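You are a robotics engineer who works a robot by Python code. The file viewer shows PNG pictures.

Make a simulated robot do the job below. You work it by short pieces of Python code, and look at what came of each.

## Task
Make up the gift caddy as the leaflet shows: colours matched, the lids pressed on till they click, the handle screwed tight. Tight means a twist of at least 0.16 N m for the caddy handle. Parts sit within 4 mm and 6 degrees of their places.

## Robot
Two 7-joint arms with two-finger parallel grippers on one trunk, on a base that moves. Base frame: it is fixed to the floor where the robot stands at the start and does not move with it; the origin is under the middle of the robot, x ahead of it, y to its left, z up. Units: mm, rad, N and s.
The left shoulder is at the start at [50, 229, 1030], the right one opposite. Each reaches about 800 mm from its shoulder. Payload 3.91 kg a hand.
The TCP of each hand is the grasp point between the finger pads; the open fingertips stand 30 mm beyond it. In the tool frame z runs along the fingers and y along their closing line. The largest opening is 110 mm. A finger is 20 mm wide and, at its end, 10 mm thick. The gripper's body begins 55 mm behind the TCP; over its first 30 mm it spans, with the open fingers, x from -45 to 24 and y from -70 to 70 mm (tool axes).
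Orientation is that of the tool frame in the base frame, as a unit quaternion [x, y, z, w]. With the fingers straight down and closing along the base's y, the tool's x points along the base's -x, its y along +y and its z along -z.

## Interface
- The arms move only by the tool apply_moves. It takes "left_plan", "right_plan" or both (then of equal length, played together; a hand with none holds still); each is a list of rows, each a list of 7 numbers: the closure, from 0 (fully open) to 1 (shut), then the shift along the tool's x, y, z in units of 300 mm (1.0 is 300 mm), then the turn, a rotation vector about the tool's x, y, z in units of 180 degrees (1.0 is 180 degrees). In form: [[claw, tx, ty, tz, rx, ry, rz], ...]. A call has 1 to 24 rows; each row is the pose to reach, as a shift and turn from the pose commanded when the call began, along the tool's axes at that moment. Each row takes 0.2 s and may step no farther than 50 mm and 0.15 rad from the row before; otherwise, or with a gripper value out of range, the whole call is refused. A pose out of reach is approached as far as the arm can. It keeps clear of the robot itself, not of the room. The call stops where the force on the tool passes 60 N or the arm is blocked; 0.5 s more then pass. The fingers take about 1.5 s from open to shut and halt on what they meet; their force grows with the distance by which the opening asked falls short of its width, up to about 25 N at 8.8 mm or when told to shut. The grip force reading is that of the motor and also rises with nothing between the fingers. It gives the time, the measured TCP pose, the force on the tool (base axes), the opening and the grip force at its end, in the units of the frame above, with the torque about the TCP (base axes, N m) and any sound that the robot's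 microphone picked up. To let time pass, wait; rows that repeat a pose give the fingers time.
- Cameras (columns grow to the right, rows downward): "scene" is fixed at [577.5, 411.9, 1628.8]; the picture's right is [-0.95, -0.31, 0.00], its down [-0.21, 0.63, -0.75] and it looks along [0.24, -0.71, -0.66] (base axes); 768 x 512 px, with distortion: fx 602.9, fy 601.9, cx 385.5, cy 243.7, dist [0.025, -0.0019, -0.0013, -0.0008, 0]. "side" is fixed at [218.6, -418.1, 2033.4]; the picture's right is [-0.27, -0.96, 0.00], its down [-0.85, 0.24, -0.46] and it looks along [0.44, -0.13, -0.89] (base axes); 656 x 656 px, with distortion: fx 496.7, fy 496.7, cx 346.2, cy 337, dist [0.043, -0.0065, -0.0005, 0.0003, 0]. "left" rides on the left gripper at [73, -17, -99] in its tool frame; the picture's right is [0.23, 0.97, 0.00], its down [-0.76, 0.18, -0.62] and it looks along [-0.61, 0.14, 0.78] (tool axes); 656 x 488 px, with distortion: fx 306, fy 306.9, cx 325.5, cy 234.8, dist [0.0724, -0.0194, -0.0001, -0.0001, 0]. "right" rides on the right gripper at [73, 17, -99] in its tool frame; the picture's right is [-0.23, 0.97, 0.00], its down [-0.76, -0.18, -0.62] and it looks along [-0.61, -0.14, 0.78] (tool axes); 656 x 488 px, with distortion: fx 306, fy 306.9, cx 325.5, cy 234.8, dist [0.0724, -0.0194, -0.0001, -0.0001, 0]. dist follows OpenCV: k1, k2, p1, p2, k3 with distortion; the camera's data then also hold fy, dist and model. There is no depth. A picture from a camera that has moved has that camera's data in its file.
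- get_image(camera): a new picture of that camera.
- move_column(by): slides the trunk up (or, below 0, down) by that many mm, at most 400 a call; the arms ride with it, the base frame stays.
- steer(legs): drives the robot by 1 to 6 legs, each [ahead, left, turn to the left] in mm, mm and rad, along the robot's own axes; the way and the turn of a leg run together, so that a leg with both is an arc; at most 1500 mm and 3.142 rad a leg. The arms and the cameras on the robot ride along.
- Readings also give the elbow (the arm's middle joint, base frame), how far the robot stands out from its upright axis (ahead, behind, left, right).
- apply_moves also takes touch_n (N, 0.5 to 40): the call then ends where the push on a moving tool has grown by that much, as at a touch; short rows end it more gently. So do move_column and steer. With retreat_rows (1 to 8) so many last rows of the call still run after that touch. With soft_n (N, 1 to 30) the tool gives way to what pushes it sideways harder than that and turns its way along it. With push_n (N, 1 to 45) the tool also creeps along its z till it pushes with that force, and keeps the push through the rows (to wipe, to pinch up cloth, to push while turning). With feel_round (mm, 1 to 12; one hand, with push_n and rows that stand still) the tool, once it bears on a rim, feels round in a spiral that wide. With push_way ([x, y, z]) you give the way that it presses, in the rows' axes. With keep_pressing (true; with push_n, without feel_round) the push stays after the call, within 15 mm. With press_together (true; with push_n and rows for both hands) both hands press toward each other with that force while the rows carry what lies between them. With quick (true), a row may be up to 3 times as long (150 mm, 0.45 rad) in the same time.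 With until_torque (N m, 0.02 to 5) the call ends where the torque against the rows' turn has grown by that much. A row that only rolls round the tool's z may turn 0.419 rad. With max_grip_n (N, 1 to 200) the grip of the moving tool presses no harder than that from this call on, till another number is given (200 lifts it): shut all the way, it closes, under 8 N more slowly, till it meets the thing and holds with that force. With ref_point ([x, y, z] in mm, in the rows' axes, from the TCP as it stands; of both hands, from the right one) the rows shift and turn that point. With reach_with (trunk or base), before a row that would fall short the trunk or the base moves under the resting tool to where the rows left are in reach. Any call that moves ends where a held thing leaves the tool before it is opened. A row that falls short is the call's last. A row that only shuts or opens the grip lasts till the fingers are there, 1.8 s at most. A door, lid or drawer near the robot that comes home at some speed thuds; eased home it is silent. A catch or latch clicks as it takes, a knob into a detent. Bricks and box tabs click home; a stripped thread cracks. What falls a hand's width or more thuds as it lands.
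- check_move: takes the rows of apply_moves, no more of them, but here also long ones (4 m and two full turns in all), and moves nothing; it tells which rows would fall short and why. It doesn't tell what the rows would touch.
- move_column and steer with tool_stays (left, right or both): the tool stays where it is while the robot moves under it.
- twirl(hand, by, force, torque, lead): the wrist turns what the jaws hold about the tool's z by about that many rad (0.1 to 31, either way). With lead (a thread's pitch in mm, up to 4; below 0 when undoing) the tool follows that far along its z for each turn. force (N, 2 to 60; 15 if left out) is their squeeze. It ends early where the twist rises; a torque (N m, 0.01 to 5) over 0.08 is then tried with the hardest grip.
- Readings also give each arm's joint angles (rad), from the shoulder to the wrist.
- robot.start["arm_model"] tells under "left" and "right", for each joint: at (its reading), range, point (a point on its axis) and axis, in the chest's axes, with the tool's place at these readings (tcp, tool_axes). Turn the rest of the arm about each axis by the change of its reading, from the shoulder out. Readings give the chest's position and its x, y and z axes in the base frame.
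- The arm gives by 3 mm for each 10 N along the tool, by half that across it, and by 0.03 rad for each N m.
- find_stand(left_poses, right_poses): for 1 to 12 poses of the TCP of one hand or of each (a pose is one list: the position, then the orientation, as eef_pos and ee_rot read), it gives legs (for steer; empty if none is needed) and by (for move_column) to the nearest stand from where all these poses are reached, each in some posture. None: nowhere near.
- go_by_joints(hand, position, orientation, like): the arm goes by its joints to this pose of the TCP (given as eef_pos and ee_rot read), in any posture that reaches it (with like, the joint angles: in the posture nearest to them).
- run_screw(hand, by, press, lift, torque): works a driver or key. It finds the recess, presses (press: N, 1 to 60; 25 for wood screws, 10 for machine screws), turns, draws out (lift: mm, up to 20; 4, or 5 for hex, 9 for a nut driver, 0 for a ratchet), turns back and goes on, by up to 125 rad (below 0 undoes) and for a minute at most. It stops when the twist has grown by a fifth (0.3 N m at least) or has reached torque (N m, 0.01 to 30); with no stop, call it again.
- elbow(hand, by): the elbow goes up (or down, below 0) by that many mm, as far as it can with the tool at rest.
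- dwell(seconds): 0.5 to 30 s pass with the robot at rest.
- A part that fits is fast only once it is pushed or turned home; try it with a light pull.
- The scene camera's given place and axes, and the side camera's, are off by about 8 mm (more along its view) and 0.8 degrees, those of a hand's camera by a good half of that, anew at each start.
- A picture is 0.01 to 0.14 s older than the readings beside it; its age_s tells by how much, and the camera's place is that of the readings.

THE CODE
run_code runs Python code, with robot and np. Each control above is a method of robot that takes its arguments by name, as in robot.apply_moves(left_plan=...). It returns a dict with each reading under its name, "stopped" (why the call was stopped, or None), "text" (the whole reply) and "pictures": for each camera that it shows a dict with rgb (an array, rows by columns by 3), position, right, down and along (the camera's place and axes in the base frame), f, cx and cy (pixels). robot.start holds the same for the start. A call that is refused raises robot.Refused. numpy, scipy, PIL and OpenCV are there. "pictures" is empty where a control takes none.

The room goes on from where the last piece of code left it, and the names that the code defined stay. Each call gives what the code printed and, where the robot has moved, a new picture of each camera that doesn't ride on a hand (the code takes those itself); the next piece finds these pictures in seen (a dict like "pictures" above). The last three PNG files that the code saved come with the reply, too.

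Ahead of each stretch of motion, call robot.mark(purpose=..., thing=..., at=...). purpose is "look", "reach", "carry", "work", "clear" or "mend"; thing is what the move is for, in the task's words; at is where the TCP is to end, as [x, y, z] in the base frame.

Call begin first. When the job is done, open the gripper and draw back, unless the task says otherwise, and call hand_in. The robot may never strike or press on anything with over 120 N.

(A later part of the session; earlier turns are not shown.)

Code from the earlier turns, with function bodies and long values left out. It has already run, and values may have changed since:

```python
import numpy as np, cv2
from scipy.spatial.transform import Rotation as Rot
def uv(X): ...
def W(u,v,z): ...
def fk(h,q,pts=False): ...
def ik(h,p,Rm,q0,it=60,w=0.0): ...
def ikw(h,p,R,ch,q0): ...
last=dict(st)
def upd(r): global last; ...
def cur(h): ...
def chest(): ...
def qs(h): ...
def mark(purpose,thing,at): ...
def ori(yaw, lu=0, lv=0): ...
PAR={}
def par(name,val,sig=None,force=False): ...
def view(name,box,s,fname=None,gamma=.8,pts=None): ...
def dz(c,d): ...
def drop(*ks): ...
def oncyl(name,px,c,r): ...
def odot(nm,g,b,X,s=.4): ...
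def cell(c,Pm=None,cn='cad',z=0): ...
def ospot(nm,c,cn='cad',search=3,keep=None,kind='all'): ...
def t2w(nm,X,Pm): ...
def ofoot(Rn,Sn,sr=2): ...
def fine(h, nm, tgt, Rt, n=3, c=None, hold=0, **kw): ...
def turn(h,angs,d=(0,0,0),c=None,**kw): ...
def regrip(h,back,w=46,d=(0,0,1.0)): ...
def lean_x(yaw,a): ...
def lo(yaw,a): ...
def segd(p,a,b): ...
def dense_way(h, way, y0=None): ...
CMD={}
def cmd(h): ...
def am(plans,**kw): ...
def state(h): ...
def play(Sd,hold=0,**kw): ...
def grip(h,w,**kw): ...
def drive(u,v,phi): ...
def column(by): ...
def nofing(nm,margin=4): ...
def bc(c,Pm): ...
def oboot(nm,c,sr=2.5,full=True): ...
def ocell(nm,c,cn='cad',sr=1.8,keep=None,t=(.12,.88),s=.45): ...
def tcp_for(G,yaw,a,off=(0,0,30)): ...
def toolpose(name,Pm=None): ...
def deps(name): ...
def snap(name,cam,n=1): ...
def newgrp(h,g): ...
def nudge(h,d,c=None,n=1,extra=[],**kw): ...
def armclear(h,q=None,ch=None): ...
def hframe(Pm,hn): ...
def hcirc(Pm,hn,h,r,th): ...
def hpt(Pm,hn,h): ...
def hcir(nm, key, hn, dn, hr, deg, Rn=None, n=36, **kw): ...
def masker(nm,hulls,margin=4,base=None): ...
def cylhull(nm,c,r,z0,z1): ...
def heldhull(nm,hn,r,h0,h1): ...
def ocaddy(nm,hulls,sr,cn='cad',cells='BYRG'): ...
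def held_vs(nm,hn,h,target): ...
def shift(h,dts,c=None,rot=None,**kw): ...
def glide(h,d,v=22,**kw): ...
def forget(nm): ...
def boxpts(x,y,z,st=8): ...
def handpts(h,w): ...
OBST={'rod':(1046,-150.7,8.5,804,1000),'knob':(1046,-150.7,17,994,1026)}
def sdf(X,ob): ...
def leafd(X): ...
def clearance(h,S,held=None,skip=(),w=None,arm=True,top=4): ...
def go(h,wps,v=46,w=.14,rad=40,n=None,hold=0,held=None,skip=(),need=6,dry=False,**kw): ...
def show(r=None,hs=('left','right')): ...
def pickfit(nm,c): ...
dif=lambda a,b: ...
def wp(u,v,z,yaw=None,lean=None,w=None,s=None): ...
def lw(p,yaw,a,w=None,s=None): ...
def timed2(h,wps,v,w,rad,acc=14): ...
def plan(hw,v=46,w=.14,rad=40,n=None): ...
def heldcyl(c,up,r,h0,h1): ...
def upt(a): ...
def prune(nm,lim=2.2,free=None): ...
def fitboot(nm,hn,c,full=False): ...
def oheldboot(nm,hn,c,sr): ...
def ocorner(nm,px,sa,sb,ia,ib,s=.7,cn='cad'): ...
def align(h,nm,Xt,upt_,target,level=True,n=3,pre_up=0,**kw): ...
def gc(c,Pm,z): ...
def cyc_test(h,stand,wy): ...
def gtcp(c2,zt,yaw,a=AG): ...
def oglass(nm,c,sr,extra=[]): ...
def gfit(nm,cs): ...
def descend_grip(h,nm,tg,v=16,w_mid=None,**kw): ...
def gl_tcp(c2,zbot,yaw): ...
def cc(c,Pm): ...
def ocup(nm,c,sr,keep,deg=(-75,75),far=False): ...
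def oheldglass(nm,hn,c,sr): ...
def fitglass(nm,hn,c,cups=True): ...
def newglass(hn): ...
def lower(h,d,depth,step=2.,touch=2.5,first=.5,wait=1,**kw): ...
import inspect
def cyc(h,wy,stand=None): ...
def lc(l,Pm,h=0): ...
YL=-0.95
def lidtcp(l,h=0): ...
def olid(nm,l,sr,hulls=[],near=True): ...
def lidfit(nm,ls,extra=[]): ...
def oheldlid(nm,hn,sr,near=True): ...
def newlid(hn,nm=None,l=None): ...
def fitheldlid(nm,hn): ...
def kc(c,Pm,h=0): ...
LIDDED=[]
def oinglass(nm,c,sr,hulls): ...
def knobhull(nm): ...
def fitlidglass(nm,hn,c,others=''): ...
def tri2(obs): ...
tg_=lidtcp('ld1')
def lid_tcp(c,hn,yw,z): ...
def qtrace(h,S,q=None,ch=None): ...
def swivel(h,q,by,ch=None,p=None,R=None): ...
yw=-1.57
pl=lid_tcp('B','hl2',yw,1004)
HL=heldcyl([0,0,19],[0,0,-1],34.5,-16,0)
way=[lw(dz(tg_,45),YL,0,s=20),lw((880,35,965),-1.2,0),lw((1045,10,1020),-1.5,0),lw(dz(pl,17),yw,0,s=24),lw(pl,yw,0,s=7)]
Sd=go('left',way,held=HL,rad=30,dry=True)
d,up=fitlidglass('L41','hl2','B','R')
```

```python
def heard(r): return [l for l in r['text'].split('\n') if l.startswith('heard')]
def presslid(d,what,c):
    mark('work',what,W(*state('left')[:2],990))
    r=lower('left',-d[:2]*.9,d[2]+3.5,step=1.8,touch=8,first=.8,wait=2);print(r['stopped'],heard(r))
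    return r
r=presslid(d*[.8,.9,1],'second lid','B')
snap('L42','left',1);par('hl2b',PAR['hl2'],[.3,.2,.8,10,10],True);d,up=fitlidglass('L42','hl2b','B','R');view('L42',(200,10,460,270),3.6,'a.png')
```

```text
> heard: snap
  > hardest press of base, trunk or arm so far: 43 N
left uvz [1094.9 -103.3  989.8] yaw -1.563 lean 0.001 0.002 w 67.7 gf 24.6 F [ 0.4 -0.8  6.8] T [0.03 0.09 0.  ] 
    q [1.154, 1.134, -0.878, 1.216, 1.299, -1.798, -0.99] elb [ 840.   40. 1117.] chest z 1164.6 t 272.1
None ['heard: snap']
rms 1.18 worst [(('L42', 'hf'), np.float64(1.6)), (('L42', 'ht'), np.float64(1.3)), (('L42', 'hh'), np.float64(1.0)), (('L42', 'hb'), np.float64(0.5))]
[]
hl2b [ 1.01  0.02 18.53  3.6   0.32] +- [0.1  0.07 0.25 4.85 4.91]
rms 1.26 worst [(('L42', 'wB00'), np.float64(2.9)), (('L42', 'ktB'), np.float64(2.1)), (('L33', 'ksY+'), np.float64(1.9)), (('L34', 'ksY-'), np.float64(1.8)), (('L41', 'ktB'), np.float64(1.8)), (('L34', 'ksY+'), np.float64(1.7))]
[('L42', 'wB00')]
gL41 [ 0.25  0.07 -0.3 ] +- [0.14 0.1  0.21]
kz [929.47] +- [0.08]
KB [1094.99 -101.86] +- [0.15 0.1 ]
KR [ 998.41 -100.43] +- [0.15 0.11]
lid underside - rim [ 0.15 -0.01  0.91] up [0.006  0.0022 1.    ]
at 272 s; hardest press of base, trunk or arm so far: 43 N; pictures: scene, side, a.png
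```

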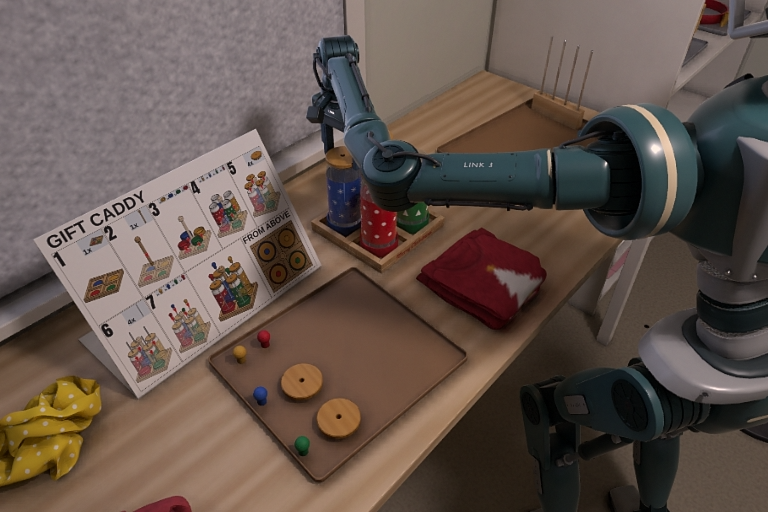

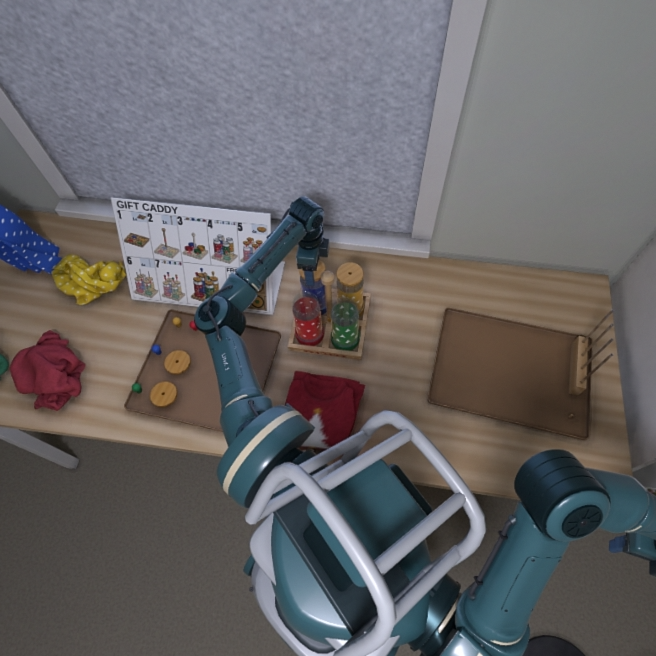

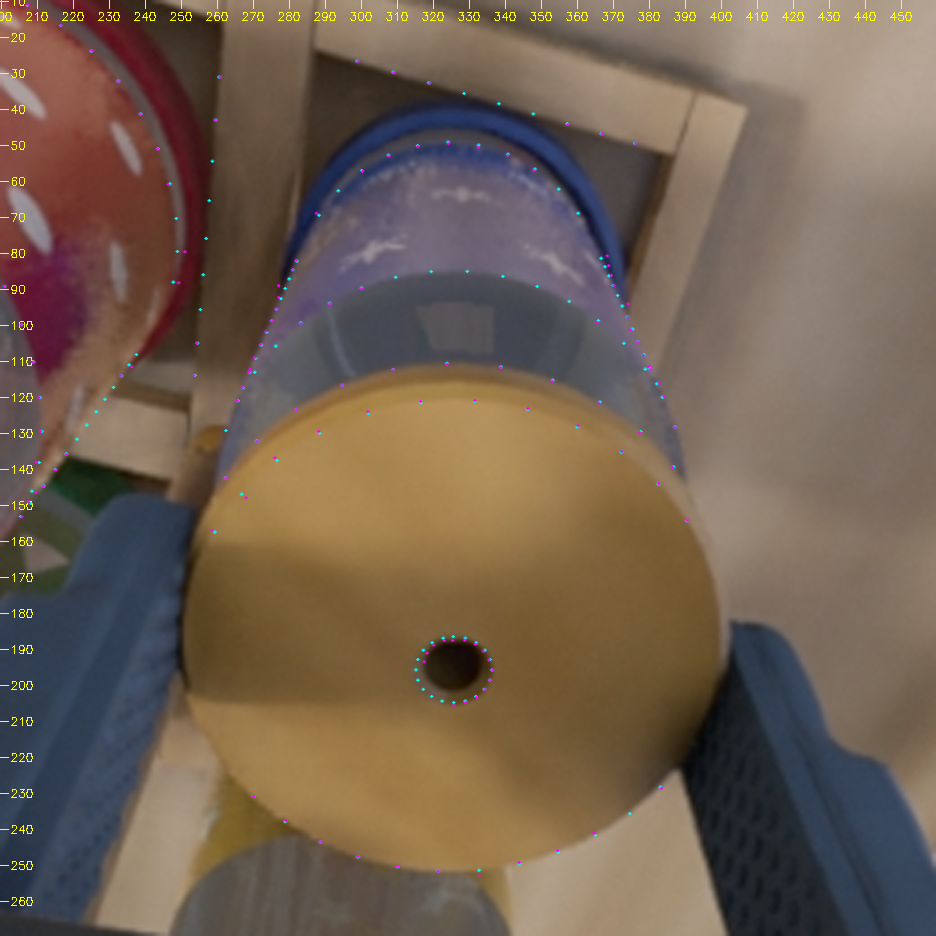

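```python
def pullcheck(what,f0):
    z0=cur('left')[0][2];L_=max(f0,0)/1.5+2.0
    mark('work',what,W(*state('left')[:2],z0+1))
    r=shift('left',[(0,0,L_*k) for k in (.5,.85,1,1,1)]);f=r.get('left_mean force');print('mean',f,'rose',round(cur('left')[0][2]-z0,1),heard(r));return f[2]
f=pullcheck('second lid',6.8)
if f<-1.2:
    forget('L42');LIDDED.append('B');OBST['cB']=(*PAR['KB'],36,795,972)
    s0=state('left');tg_=lidtcp('ld4')
    mark('clear','second lid',W(s0[0],s0[1],1020))
    r=grip('left',82)
    way=[lw((s0[0],s0[1]+1,1018),-1.57,0,s=16),lw((1050,0,1018),-1.45,0.03),lw((900,190,960),-1.05,0),lw(dz(tg_,85),YL,0,81),lw(dz(tg_,35),YL,0,81,s=13)]
    Sd=go('left',way,rad=22,dry=True);qtrace('left',Sd['left'])
```

```text
> hardest press of base, trunk or arm so far: 43 N
left uvz [1095.7 -102.2  990.3] yaw -1.565 lean 0.002 -0.001 w 67.7 gf 25.8 F [ 0.2  0.1 -2.4] T [-0.01  0.01  0.03] 
    q [1.157, 1.136, -0.876, 1.22, 1.295, -1.803, -0.988] elb [ 840.   37. 1119.] chest z 1163.3 t 273.2
mean [0.15, 0.02, -2.36] rose 0.5 []
  > hardest press of base, trunk or arm so far: 43 N
left uvz [1096.4 -102.7  992.7] yaw -1.565 lean -0.002 0.001 w 81.8 gf 0.1 F [ 0.5 -0.3 -0.3] T [-0.    0.03 -0.01] 
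    q [1.161, 1.136, -0.876, 1.218, 1.295, -1.806, -0.99] elb [ 840.   37. 1119.] chest z 1163.3 t 273.8
  clear [('cB', (4.2, 'tip', 0)), ('cR', (12.1, 'tip', 0)), ('tb', (16.9, 'tip', 16)), ('knob', (21.3, 'finger', 0))]
  rows 17
  qmin [ 0.86  1.13 -1.82  1.22  1.29 -1.86 -1.12] qmax [ 1.2   2.17 -0.82  1.65  1.97 -0.87 -0.93] elb [ 633.  185. 1230.]
at 274 s; hardest press of base, trunk or arm so far: 43 N; pictures: scene, side
```

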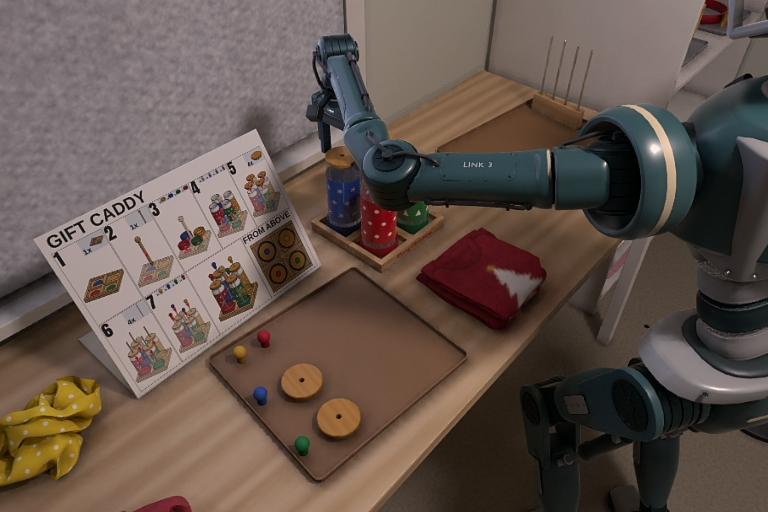

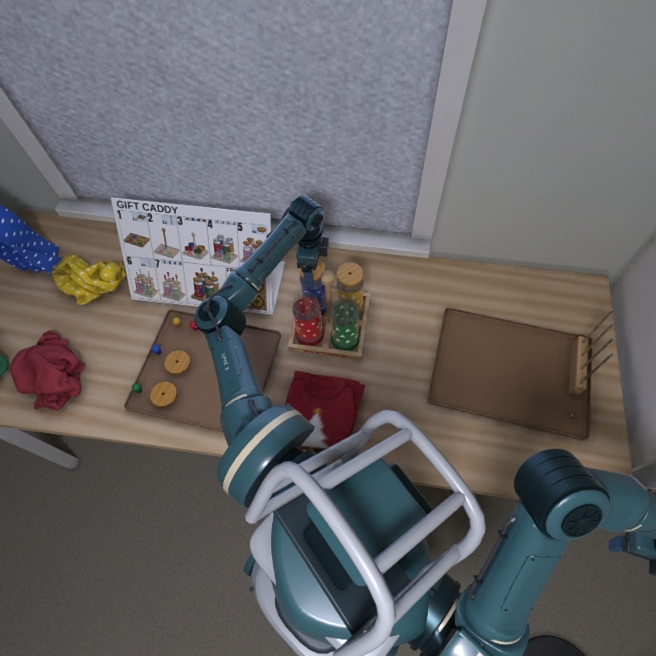

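```python
mark('reach','third lid',W(*tg_))
r=go('left',way,v=42,rad=22,need=3)
assert not r['stopped']
newgrp('left','gL43');snap('L43','left',1);lidfit('L43',['ld4']);view('L43',(0,0,656,488),1.5,'a.png')
```

```text
clear [('cB', (4.2, 'tip', 0)), ('cR', (12.1, 'tip', 0)), ('tb', (16.9, 'tip', 17)), ('knob', (21.3, 'finger', 0))]
  rows 18
  > hardest press of base, trunk or arm so far: 43 N
left uvz [862.3 243.1 853.1] yaw -0.949 lean -0.004 -0.001 w 81.8 gf 0.1 F [ 0.1 -0.2  0.1] T [ 0.01 -0.02 -0.04] 
    q [1.086, 2.087, -1.84, 1.506, 1.918, -0.909, -1.098] elb [ 626.  190. 1218.] chest z 1162.9 t 278.0
rms 0.76 worst [(('L43', 'ld4b'), np.float64(0.9)), (('L43', 'ld4h'), np.float64(0.7)), (('L43', 'ld4f'), np.float64(0.7))]
[]
gL43 [ 0.76 -0.13 -0.75] +- [0.56 0.56 0.58]
at 278 s; hardest press of base, trunk or arm so far: 43 N; pictures: scene, side, a.png
```

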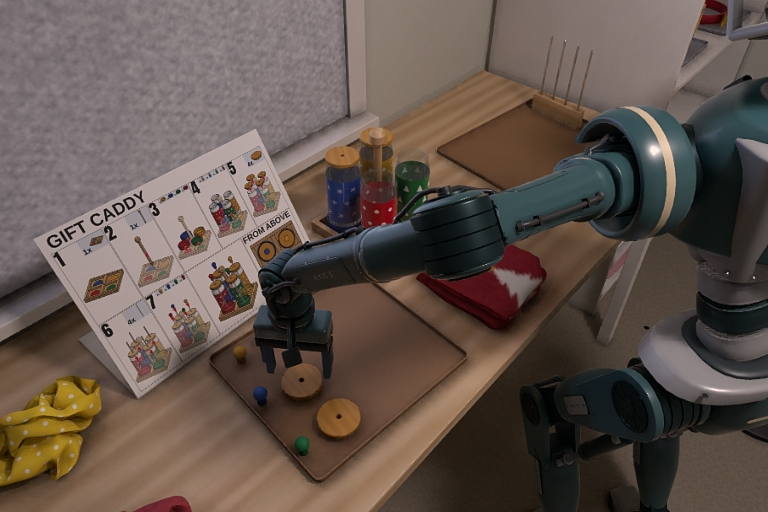

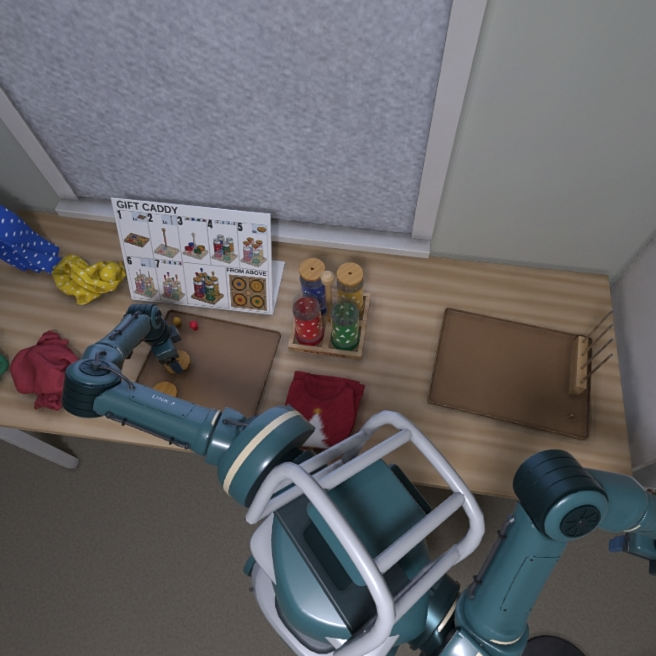

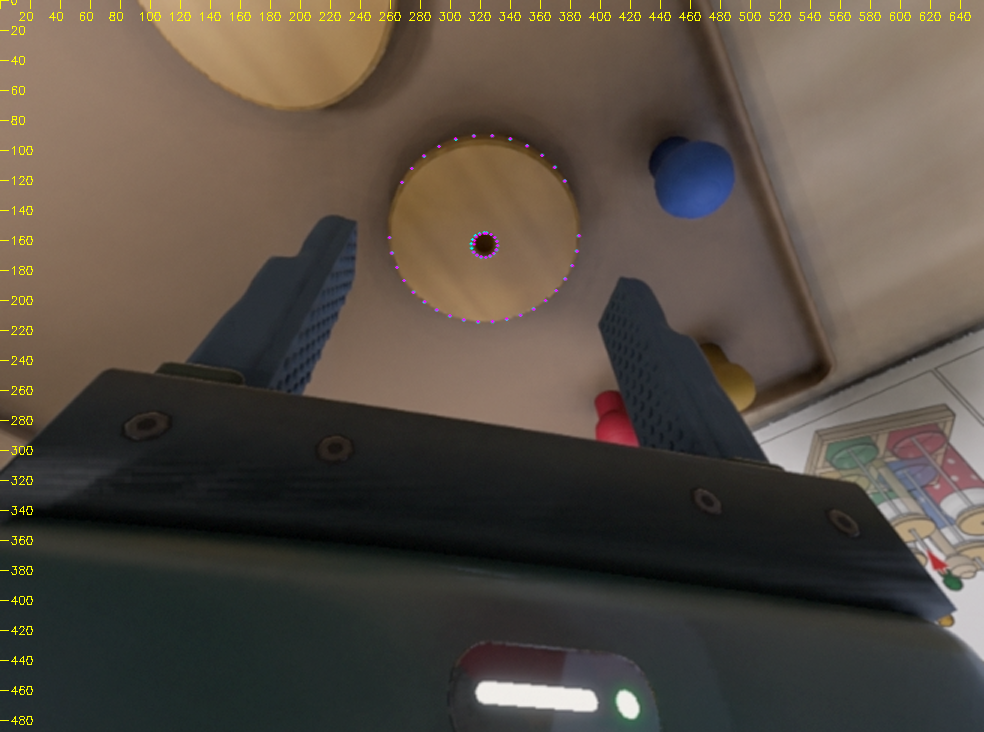

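```python
r=descend_grip('left','L43',tg_+[0,0,.5],v=10,w_mid=77)
snap('L44','left',1);newlid('hl3','L44','ld4');print(PAR['hl3']);fitheldlid('L44','hl3');del OBST['ld4']
yw=0.05;pl=lid_tcp('G','hl3',yw,PAR['hl3'][2]+985.5)
HL=heldcyl([0,0,PAR['hl3'][2]],[0,0,-1],34.5,-16,0)
way=[lw(dz(tg_,50),YL,0,s=20),lw((880,80,975),-.6,0),lw((925,-120,1020),-.1,0),lw(dz(pl,17),yw,0,s=24),lw(pl,yw,0,s=7)]
Sd=go('left',way,held=HL,rad=30,dry=True);qtrace('left',Sd['left'])
```

```text
> hardest press of base, trunk or arm so far: 43 N
left uvz [861.9 239.9 819.3] yaw -0.949 lean -0.006 -0.000 w 67.7 gf 24.5 F [ 0.4  0.5 -0.2] T [-0.02 -0.01  0.01] 
    q [1.114, 2.021, -1.948, 1.466, 1.939, -0.824, -1.105] elb [ 641.  190. 1209.] chest z 1162.9 t 280.3
[ 1.88660087  0.         21.06107184  0.          0.        ]
rms 1.04 worst [(('L44', 'hb'), np.float64(1.3)), (('L44', 'ht'), np.float64(1.0)), (('L44', 'hh'), np.float64(0.9)), (('L44', 'hf'), np.float64(0.9))]
[]
hl3 [ 1.14 -0.02 20.87 -0.37  0.97] +- [0.11 0.07 0.27 4.74 5.3 ]
  clear [('cG', (7.5, 'held', 19)), ('tb', (16.9, 'finger', 0)), ('cR', (17.0, 'held', 11)), ('knob', (19.1, 'held', 18))]
  rows 20
  qmin [ 0.71  1.05 -1.91  1.48  1.31 -2.01 -1.1 ] qmax [ 1.1   2.2  -0.52  2.09  1.93 -0.85  1.09] elb [ 839.   29. 1083.]
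at 280 s; hardest press of base, trunk or arm so far: 43 N; pictures: scene, side
```

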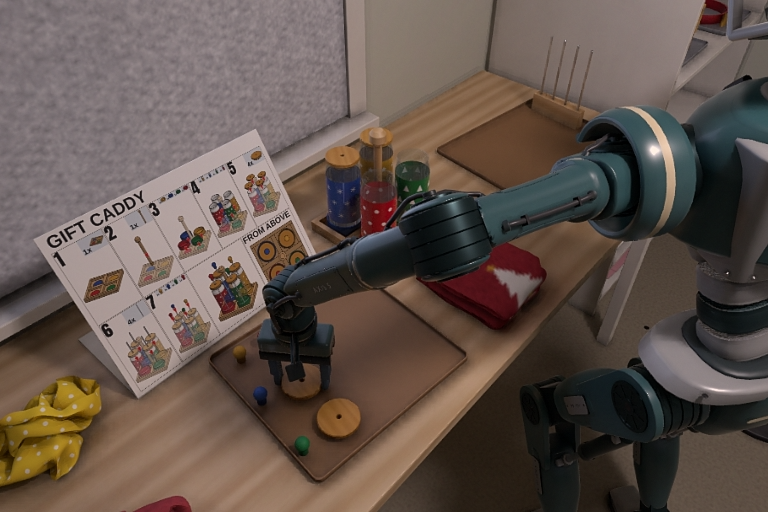

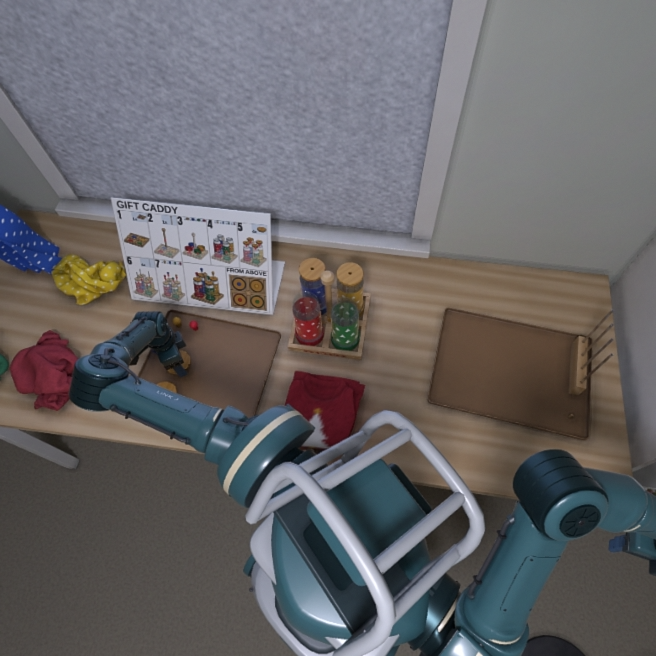

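```python
for name,way in [('A',[lw(dz(tg_,50),YL,0,s=20),lw((880,80,975),-.6,0),lw((925,-120,1020),-.1,0),lw(dz(pl,17),yw,0,s=24),lw(pl,yw,0,s=7)]),
  ('B',[lw(dz(tg_,50),YL,0,s=20),lw((905,170,1010),-.7,0),lw((935,-120,1020),-.1,0),lw(dz(pl,17),yw,0,s=24),lw(pl,yw,0,s=7)]),
  ('C',[lw(dz(tg_,50),YL,0,s=20),lw((890,20,900),-.6,0),lw((895,-110,1010),-.1,0),lw(dz(pl,17),yw,0,s=24),lw(pl,yw,0,s=7)])]:
    Sd=plan({'left':way},rad=30);print(name)
    for by in (-40,-20,0,20,40,70):
        q=swivel('left',qs('left'),by)[0] if by else qs('left');print(by,end='');qtrace('left',Sd['left'],q)
Sd=plan({'left':way},rad=30);q=qtrace('left',Sd['left'])
for by in (40,80,120):
    qq,Ps=swivel('left',q,by,p=W(*pl),R=lo(yw,0));print(by,qq.round(2),uv(Ps[3]).round())
```

```text
A
-40  qmin [ 1.28  1.18 -2.01  1.48  1.5  -1.8  -1.04] qmax [ 1.45  2.19 -1.13  2.09  1.69 -1.04  1.13] elb [ 839.   49. 1139.]
-20  qmin [ 1.06  1.14 -1.97  1.48  1.43 -1.88 -1.06] qmax [ 1.3   2.19 -0.9   2.09  1.8  -0.95  1.12] elb [ 839.   43. 1117.]
0  qmin [ 0.71  1.05 -1.91  1.48  1.31 -2.01 -1.1 ] qmax [ 1.1   2.2  -0.52  2.09  1.93 -0.85  1.09] elb [ 839.   29. 1083.]
20  qmin [-0.62  2.01 -1.82  1.48  1.96 -1.21 -1.17] qmax [ 0.85  2.28  0.3   2.09  2.14 -0.75  0.96] elb [ 816.    6. 1319.]
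40  qmin [-0.57  1.99 -1.65  1.48  2.33 -0.92 -1.33] qmax [ 0.49  2.57 -0.    2.09  2.53 -0.62  0.72] elb [ 798.  -57. 1371.]
70  qmin [-0.57  1.99 -1.44  1.48  2.49 -0.92 -1.64] qmax [ 0.03  2.57 -0.    2.09  2.86 -0.53  0.72] elb [ 798.  -57. 1371.]
B
-40  qmin [ 1.23  1.17 -2.    1.48  1.48 -1.82 -1.04] qmax [ 1.45  2.18 -1.06  2.01  1.72 -1.04  1.12] elb [ 839.   47. 1132.]
-20  qmin [ 0.99  1.13 -1.97  1.48  1.41 -1.91 -1.06] qmax [ 1.29  2.17 -0.82  2.01  1.8  -0.95  1.11] elb [ 839.   40. 1109.]
0  qmin [ 0.61  1.05 -1.91  1.48  1.32 -2.01 -1.1 ] qmax [ 1.1   2.2  -0.4   2.01  1.93 -0.86  1.09] elb [ 839.   29. 1083.]
20  qmin [-0.61  2.01 -1.81  1.48  2.02 -1.15 -1.17] qmax [ 0.85  2.33  0.25  2.01  2.19 -0.75  0.93] elb [ 813.   -3. 1329.]
40  qmin [-0.57  1.99 -1.65  1.48  2.37 -0.92 -1.33] qmax [ 0.49  2.57 -0.    2.01  2.59 -0.63  0.72] elb [ 798.  -57. 1371.]
70  qmin [-0.57  1.99 -1.44  1.48  2.51 -0.92 -1.64] qmax [ 0.03  2.57 -0.    2.01  2.86 -0.53  0.72] elb [ 798.  -57. 1371.]
C
-40  qmin [ 1.33  1.2  -2.01  1.48  1.51 -1.74 -1.04] qmax [ 1.51  2.16 -1.34  2.16  1.69 -1.04  1.13] elb [ 838.   51. 1156.]
-20  qmin [ 1.14  1.18 -1.97  1.48  1.5  -1.8  -1.06] qmax [ 1.35  2.14 -1.13  2.16  1.8  -0.95  1.13] elb [ 839.   48. 1138.]
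0  qmin [ 0.89  1.13 -1.91  1.48  1.42 -1.9  -1.1 ] qmax [ 1.14  2.12 -0.84  2.16  1.93 -0.86  1.12] elb [ 839.   41. 1111.]
20  qmin [ 0.42  1.05 -1.81  1.48  1.31 -2.01 -1.17] qmax [ 0.99  2.11 -0.21  2.16  2.1  -0.75  1.1 ] elb [ 839.   29. 1083.]
40  qmin [-0.57  1.99 -1.65  1.48  2.17 -0.92 -1.33] qmax [ 0.49  2.57 -0.    2.16  2.52 -0.5   0.72] elb [ 798.  -57. 1371.]
70  qmin [-0.57  1.99 -1.44  1.48  2.42 -0.92 -1.64] qmax [ 0.03  2.57 -0.    2.16  2.86 -0.33  0.72] elb [ 798.  -57. 1371.]
  qmin [ 0.89  1.13 -1.91  1.48  1.42 -1.9  -1.1 ] qmax [ 1.14  2.12 -0.84  2.16  1.93 -0.86  1.12] elb [ 839.   41. 1111.]
40 [ 1.44  1.2  -1.3   1.7   1.54 -1.72  1.13] [ 838.   51. 1151.]
80 [ 1.83  1.2  -1.79  1.7   1.66 -1.58  1.12] [ 836.   53. 1192.]
120 [ 2.15  1.14 -2.22  1.7   1.79 -1.44  1.1 ] [ 831.   48. 1231.]
at 280 s; hardest press of base, trunk or arm so far: 43 N; pictures: none, as the robot has not moved
```

```python
mid=(895,-75,965)
way1=[lw(dz(tg_,50),YL,0,s=20),lw((888,60,905),-.6,0),lw(mid,-.2,0)]
way2=[lw((908,-135,1020),-.05,0),lw(dz(pl,17),yw,0,s=24),lw(pl,yw,0,s=7)]
S1=go('left',way1,held=HL,rad=30,dry=True);q=qtrace('left',S1['left'])
for by in (60,90):
    qq,Ps=swivel('left',q,by,p=W(*mid),R=lo(-.2,0));print(by,qq.round(2),uv(Ps[3]).round())
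    qtrace('left',np.array([[*w_['p'],w_['yaw'],0,0] for w_ in way2]),qq)
mark('carry','third lid',W(*pl))
r=go('left',way1,held=HL,rad=30);assert not r['stopped']
r=upd(robot.elbow(hand='left',by=80));CMD.clear();show(r,('left',));print(r['stopped'])
Sd=go('left',way2,held=HL,rad=30,dry=True);qtrace('left',Sd['left'])
```

```text
clear [('tb', (16.9, 'finger', 0)), ('ld3', (25.3, 'tip', 0)), ('cR', (34.8, 'held', 11)), ('ty', (60.6, 'finger', 0))]
  rows 12
  qmin [ 0.88  1.79 -1.91  1.48  1.62 -1.41 -1.1 ] qmax [ 1.1   2.12 -1.02  2.16  1.93 -0.86  0.79] elb [ 716.  162. 1202.]
60 [ 0.36  1.94 -0.62  2.16  1.74 -1.19  0.76] [ 719.  144. 1263.]
  qmin [-0.69  1.72  0.18  1.69  1.74 -1.55  1.01] qmax [-0.11  2.19  0.45  2.1   2.03 -1.21  1.09] elb [ 821.   23. 1295.]
90 [ 0.21  2.03 -0.54  2.16  1.81 -1.08  0.74] [ 722.  129. 1293.]
  qmin [-0.67  1.97 -0.03  1.69  1.88 -1.31  1.  ] qmax [-0.04  2.21  0.41  2.1   2.06 -1.18  1.03] elb [ 820.   18. 1302.]
  clear [('tb', (16.9, 'finger', 0)), ('ld3', (25.3, 'tip', 0)), ('cR', (34.8, 'held', 11)), ('ty', (60.6, 'finger', 0))]
  rows 12
  > hardest press of base, trunk or arm so far: 43 N
left uvz [895.8 -73.6 963.9] yaw -0.207 lean 0.000 -0.002 w 67.7 gf 24.3 F [-0.4 -0.2  0.1] T [ 0.   -0.01 -0.01] 
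    q [0.953, 1.777, -1.063, 2.152, 1.614, -1.424, 0.782] elb [ 718.  162. 1198.] chest z 1163.4 t 283.1
  > hardest press of base, trunk or arm so far: 43 N
left uvz [896.6 -74.8 963.4] yaw -0.207 lean 0.000 -0.002 w 67.7 gf 24.7 F [ 0.7 -0.1  0.3] T [-0.02  0.   -0.01] 
    q [0.269, 1.983, -0.572, 2.152, 1.772, -1.134, 0.742] elb [ 722.  137. 1277.] chest z 1163.8 t 284.8
None
  clear [('cG', (7.5, 'held', 10)), ('knob', (19.2, 'held', 9)), ('cR', (22.9, 'held', 2)), ('rod', (27.6, 'held', 10))]
  rows 11
  qmin [-0.68  1.85 -0.51  1.7   1.78 -1.41  0.79] qmax [ 0.25  2.19  0.44  2.15  2.03 -1.18  1.06] elb [ 821.   22. 1297.]
at 285 s; hardest press of base, trunk or arm so far: 43 N; pictures: scene, side
```

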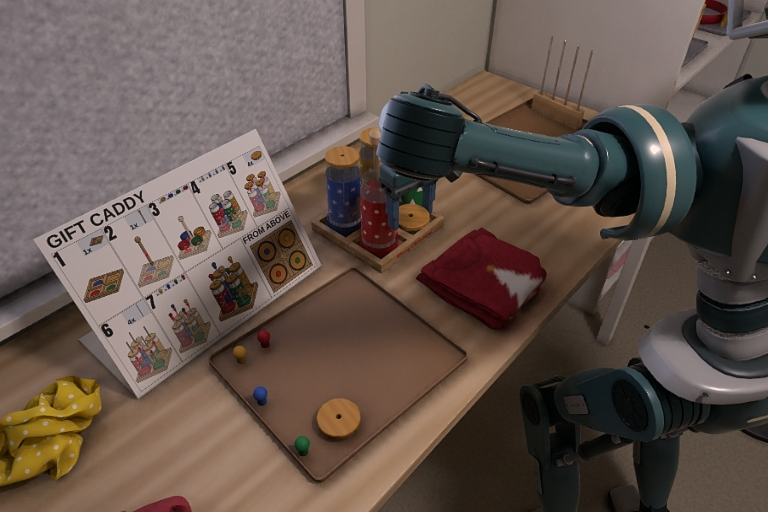

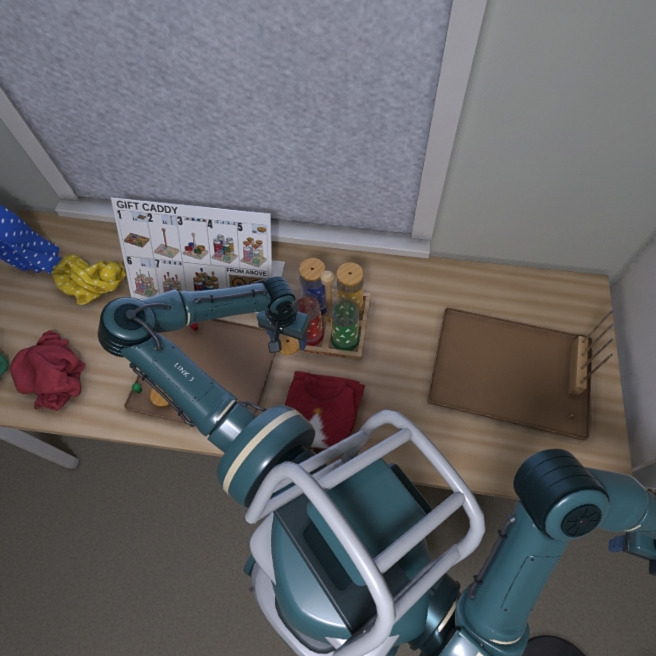

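```python
r=go('left',way2,held=HL,rad=30,v=36);assert not r['stopped']
newgrp('left','gL45');snap('L45','left',1);d,up=fitlidglass('L45','hl3','G','R');view('L45',(0,0,656,488),1.5,'a.png')
```

```text
clear [('cG', (7.5, 'held', 10)), ('knob', (19.2, 'held', 9)), ('cR', (22.9, 'held', 2)), ('rod', (27.6, 'held', 10))]
  rows 11
  > hardest press of base, trunk or arm so far: 43 N
left uvz [ 995.7 -200.  1007.5] yaw 0.053 lean 0.003 0.005 w 67.7 gf 24.8 F [ 0.4 -0.7 -0.2] T [ 0.03 -0.03  0.03] 
    q [-0.653, 2.211, 0.391, 1.696, 2.061, -1.182, 0.993] elb [ 816.   19. 1301.] chest z 1162.4 t 287.5
rms 1.19 worst [(('L45', 'hf'), np.float64(1.8)), (('L44', 'hb'), np.float64(1.5)), (('L45', 'ht'), np.float64(1.5)), (('L45', 'hh'), np.float64(1.0)), (('L44', 'hh'), np.float64(0.9)), (('L44', 'ht'), np.float64(0.9))]
[]
hl3 [ 1.24 -0.06 20.72  5.63  2.82] +- [0.09 0.05 0.21 3.63 4.12]
rms 1.2 worst [(('L45', 'ktG'), np.float64(1.9)), (('L33', 'ksY+'), np.float64(1.9)), (('L34', 'ksY-'), np.float64(1.8)), (('L41', 'ktB'), np.float64(1.8)), (('L34', 'ksY+'), np.float64(1.7)), (('L35', 'ksY+'), np.float64(1.6))]
[]
gL45 [ 0.29  0.5  -0.07] +- [0.57 0.57 0.59]
kz [929.71] +- [0.11]
KG [ 995.65 -200.8 ] +- [0.08 0.11]
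KR [ 998.42 -100.38] +- [0.06 0.05]
lid underside - rim [-1.12  0.84 17.64] up [0.0035 0.01   0.9999]
at 287 s; hardest press of base, trunk or arm so far: 43 N; pictures: scene, side, a.png
```

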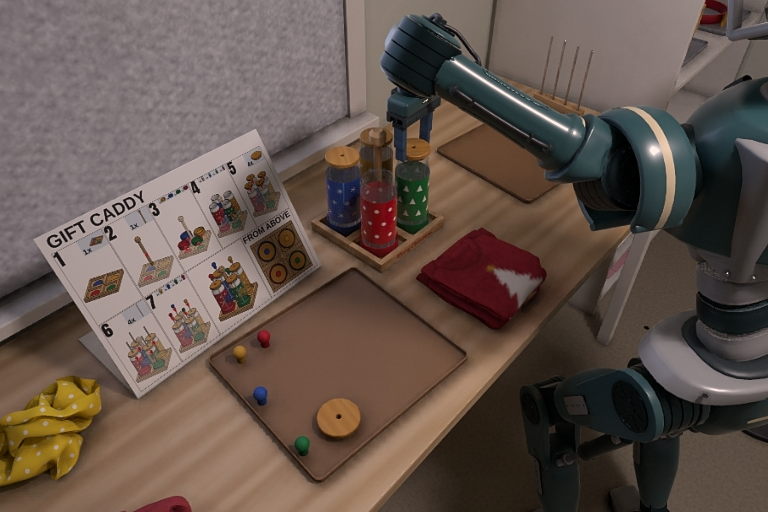

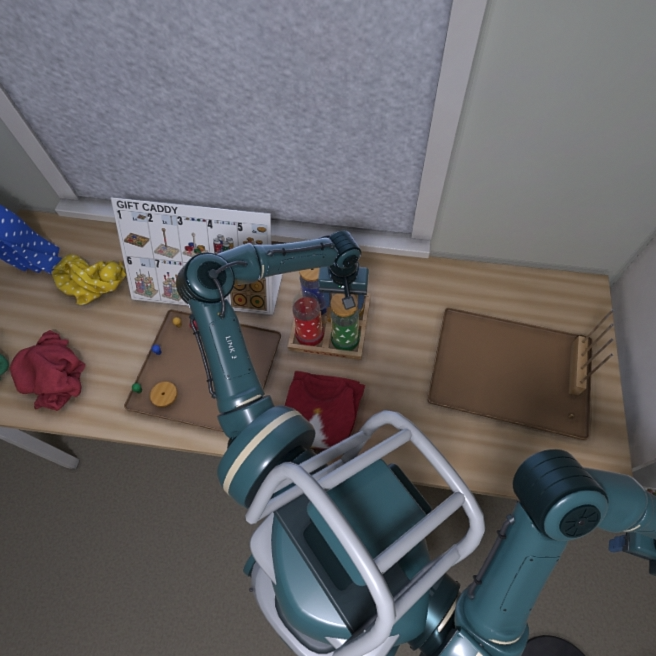

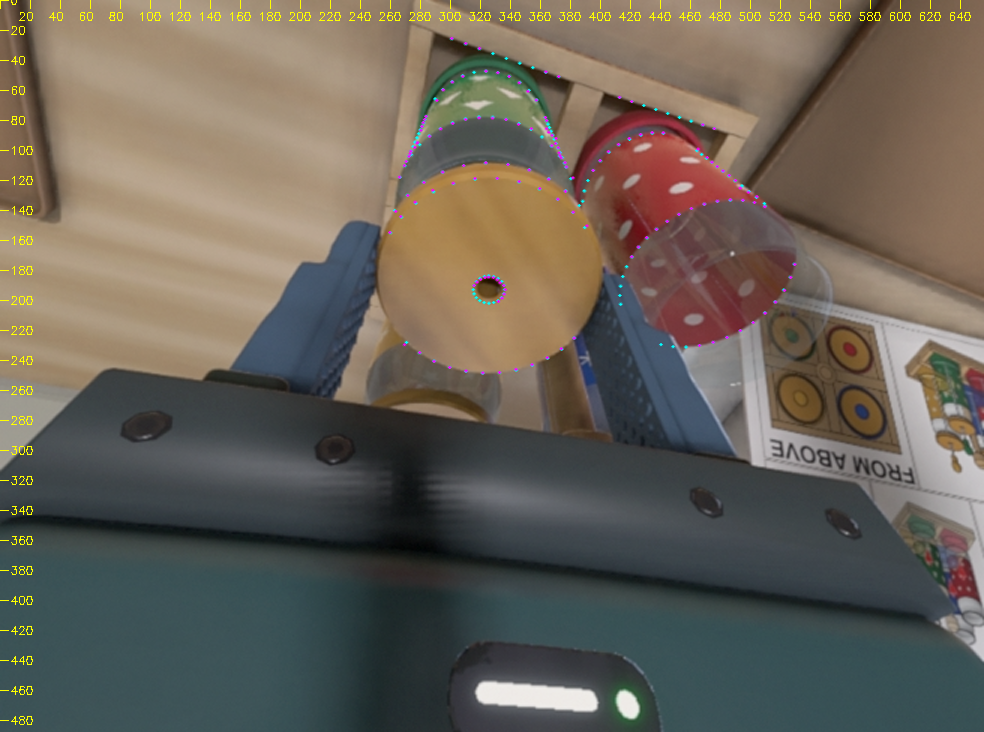

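```python
r=presslid(d*[.9,.7,1],'third lid','G');f0=last['left_contact_force'][2]
snap('L46','left',1);par('hl3b',PAR['hl3'],[.3,.2,.8,10,10],True);d,up=fitlidglass('L46','hl3b','G','R');view('L46',(200,10,460,270),3.6,'a.png');forget('L46')
if heard(r):
    f=pullcheck('third lid',f0)
```

```text
STOPPED: stopped in row 14 (left hand): the force on the tool changed by as much as was asked; the commanded pose now l
  > heard: snap
  > hardest press of base, trunk or arm so far: 43 N
left uvz [ 996.4 -199.6  991.1] yaw 0.051 lean -0.001 -0.004 w 67.7 gf 25.0 F [0.5 1.  0.3] T [0.04 0.04 0.  ] 
    q [-0.695, 2.22, 0.387, 1.696, 2.044, -1.143, 1.005] elb [ 822.   11. 1302.] chest z 1162.3 t 290.9
stopped in row 14 (left hand): the force on the tool changed by as much as was asked; the commanded pose now lies on the row's line, as far along as the tool got ['heard: snap']
rms 1.19 worst [(('L46', 'hf'), np.float64(1.5)), (('L46', 'hh'), np.float64(1.3)), (('L46', 'ht'), np.float64(1.3)), (('L46', 'hb'), np.float64(0.4))]
[]
hl3b [ 1.24 -0.02 20.76 12.3  -1.72] +- [0.11 0.07 0.26 4.86 5.23]
rms 1.17 worst [(('L45', 'ktG'), np.float64(1.9)), (('L33', 'ksY+'), np.float64(1.9)), (('L34', 'ksY-'), np.float64(1.8)), (('L41', 'ktB'), np.float64(1.8)), (('L34', 'ksY+'), np.float64(1.7)), (('L35', 'ksY+'), np.float64(1.6))]
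[]
gL45 [ 0.32  0.56 -0.1 ] +- [0.07 0.12 0.21]
kz [929.76] +- [0.1]
KG [ 995.69 -200.71] +- [0.06 0.1 ]
KR [ 998.41 -100.39] +- [0.05 0.05]
lid underside - rim [-0.17 -0.08  1.19] up [-0.004   0.0074  1.    ]
  > hardest press of base, trunk or arm so far: 43 N
left uvz [ 996.  -200.2  993.9] yaw 0.051 lean 0.000 0.000 w 67.7 gf 25.0 F [ 0.3  0.  -2.3] T [ 0.03 -0.01 -0.01] 
    q [-0.689, 2.218, 0.387, 1.698, 2.046, -1.147, 1.004] elb [ 821.   14. 1301.] chest z 1162.4 t 291.9
mean [-0.04, 0.15, -2.4] rose 2.8 []
at 292 s; hardest press of base, trunk or arm so far: 43 N; pictures: scene, side, a.png
```

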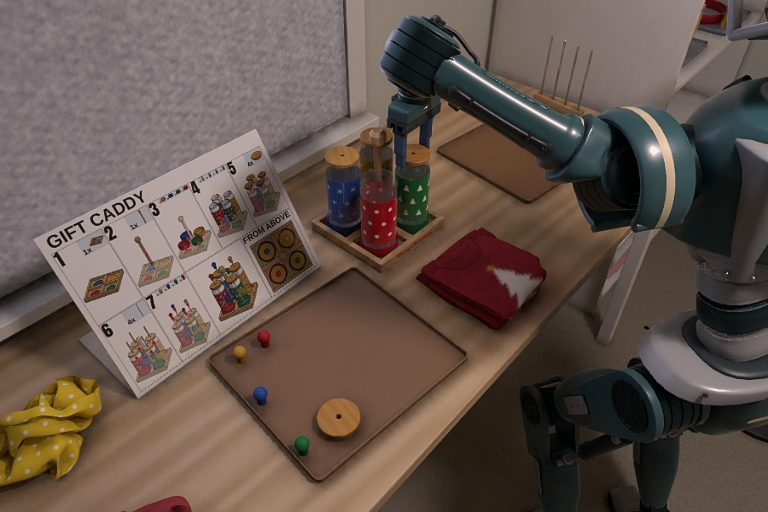

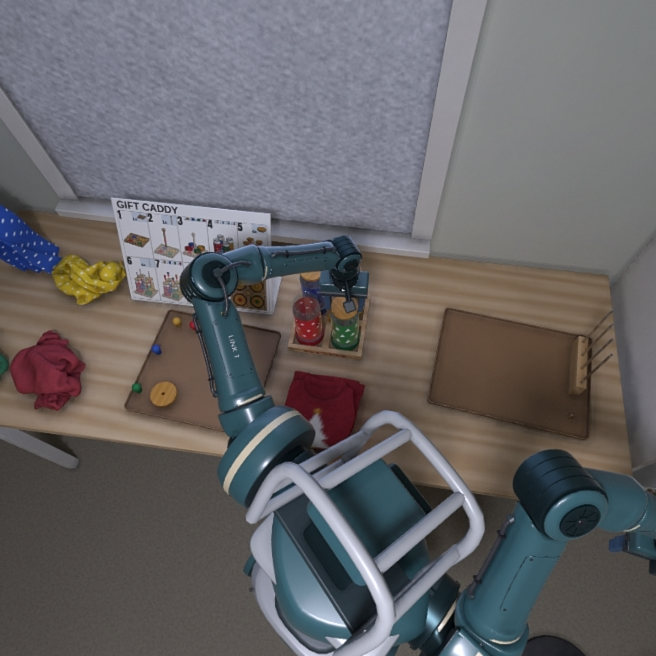

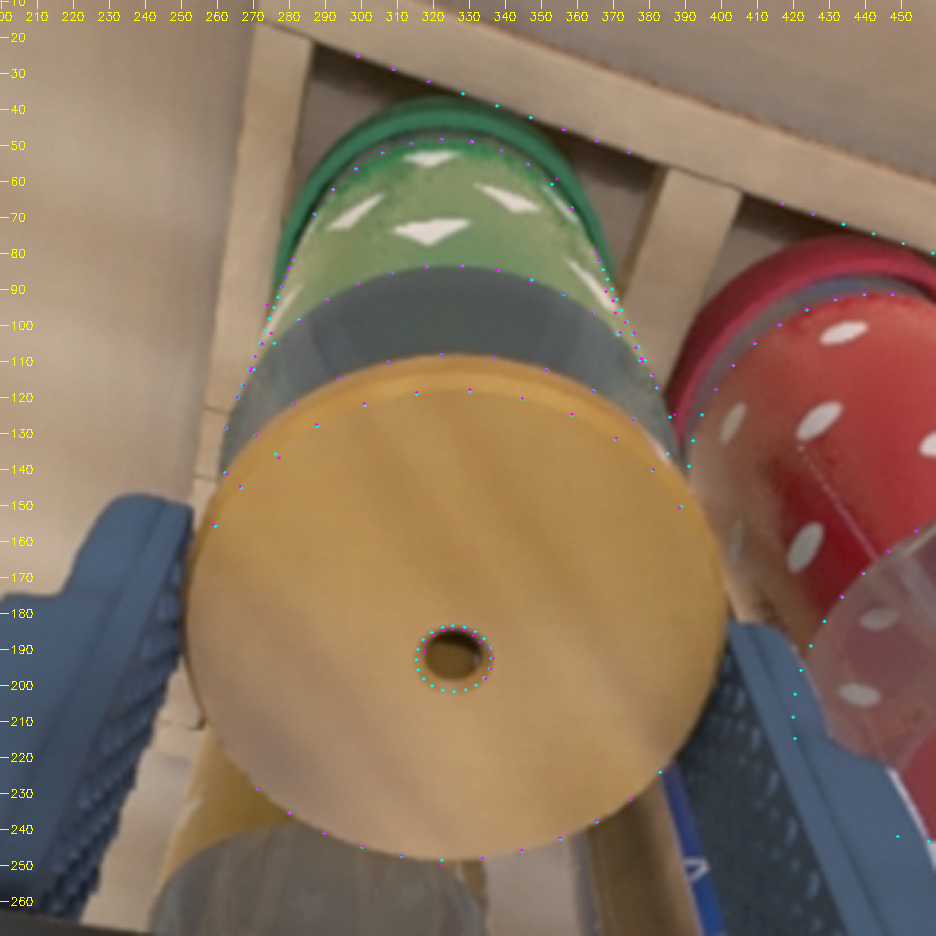

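```python
mark('work','third lid',W(996,-200,991))
r=shift('left',[(0,0,-z) for z in (1.5,3)],touch_n=3)
LIDDED.append('G');OBST['cG']=(*PAR['KG'],36,795,972)
s0=state('left');tg_=lidtcp('ld3')
mark('clear','third lid',W(s0[0],s0[1],1020))
r=grip('left',82)
way=[lw((s0[0]-1,s0[1],1020),0.05,0,s=16),lw((915,-150,1020),-.1,0),lw((850,120,960),-.75,0),lw(dz(tg_,85)+[4,-4,0],YL,0,81),lw(dz(tg_,35),YL,0,81,s=13)]
Sd=go('left',way,rad=24,dry=True);qtrace('left',Sd['left'])
```

```text
> hardest press of base, trunk or arm so far: 43 N
left uvz [ 997.9 -200.9  992. ] yaw 0.051 lean 0.000 0.000 w 67.7 gf 25.2 F [-0.1 -0.6  2.2] T [0.09 0.02 0.  ] 
    q [-0.695, 2.22, 0.389, 1.696, 2.044, -1.143, 1.004] elb [ 821.   17. 1298.] chest z 1162.5 t 292.6
  > hardest press of base, trunk or arm so far: 43 N
left uvz [ 996.4 -201.1  991.6] yaw 0.053 lean 0.001 -0.004 w 82.0 gf 0.0 F [-0.8 -0.1 -0.2] T [ 0.03 -0.01  0.  ] 
    q [-0.696, 2.22, 0.387, 1.696, 2.044, -1.141, 1.005] elb [ 822.   16. 1297.] chest z 1162.3 t 293.2
  clear [('cG', (4.7, 'tip', 0)), ('cR', (13.3, 'tip', 0)), ('knob', (25.0, 'finger', 0)), ('ld3', (25.6, 'tip', 19))]
  rows 20
  qmin [-0.67  1.81 -1.96  1.7   1.77 -1.45 -1.17] qmax [ 1.06  2.4   0.39  2.16  2.05 -0.78  1.01] elb [ 561.  185. 1251.]
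at 293 s; hardest press of base, trunk or arm so far: 43 N; pictures: scene, side
```

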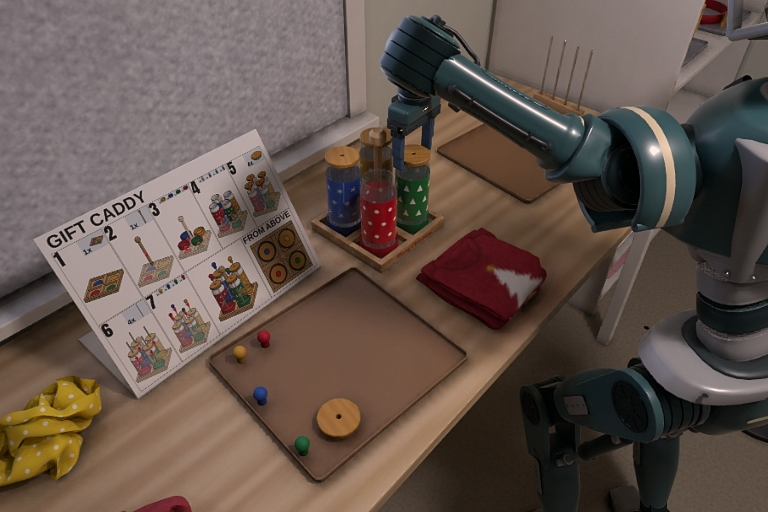

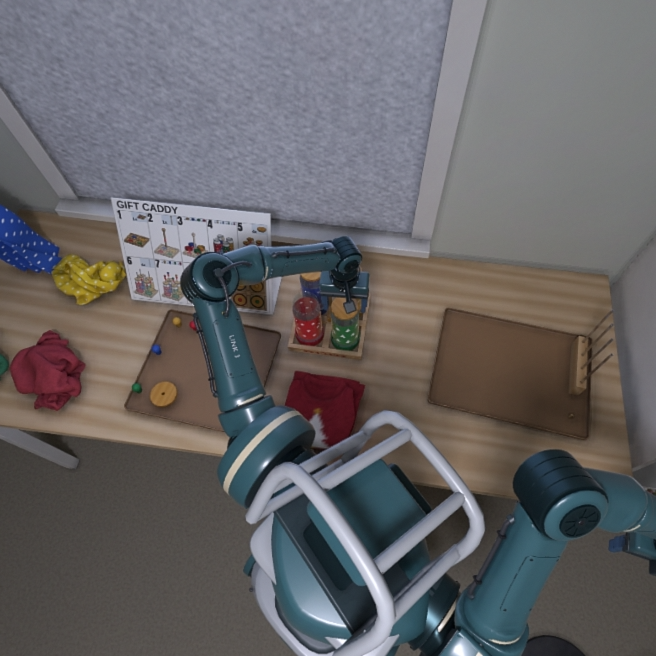

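```python
mark('reach','fourth lid',W(*tg_))
r=go('left',way,v=38,rad=24,need=3)
assert not r['stopped']
newgrp('left','gL47');snap('L47','left',1);lidfit('L47',['ld3']);view('L47',(0,0,656,488),1.5,'a.png')
```

```text
clear [('cG', (4.7, 'tip', 0)), ('cR', (13.4, 'tip', 0)), ('knob', (25.0, 'finger', 0)), ('ld3', (25.6, 'tip', 20))]
  rows 21
  > hardest press of base, trunk or arm so far: 43 N
left uvz [767.5 248.4 850.2] yaw -0.949 lean 0.000 0.000 w 82.0 gf 0.0 F [-0.4  0.5  0.6] T [0. 0. 0.] 
    q [1.04, 2.307, -1.965, 1.724, 1.913, -0.766, -1.171] elb [ 565.  182. 1254.] chest z 1161.5 t 297.8
rms 1.59 worst [(('L47', 'ld3b'), np.float64(2.3)), (('L47', 'ld3f'), np.float64(1.3)), (('L47', 'ld3h'), np.float64(0.7))]
[]
gL47 [-0.41  0.81 -0.05] +- [0.56 0.56 0.58]
at 298 s; hardest press of base, trunk or arm so far: 43 N; pictures: scene, side, a.png
```

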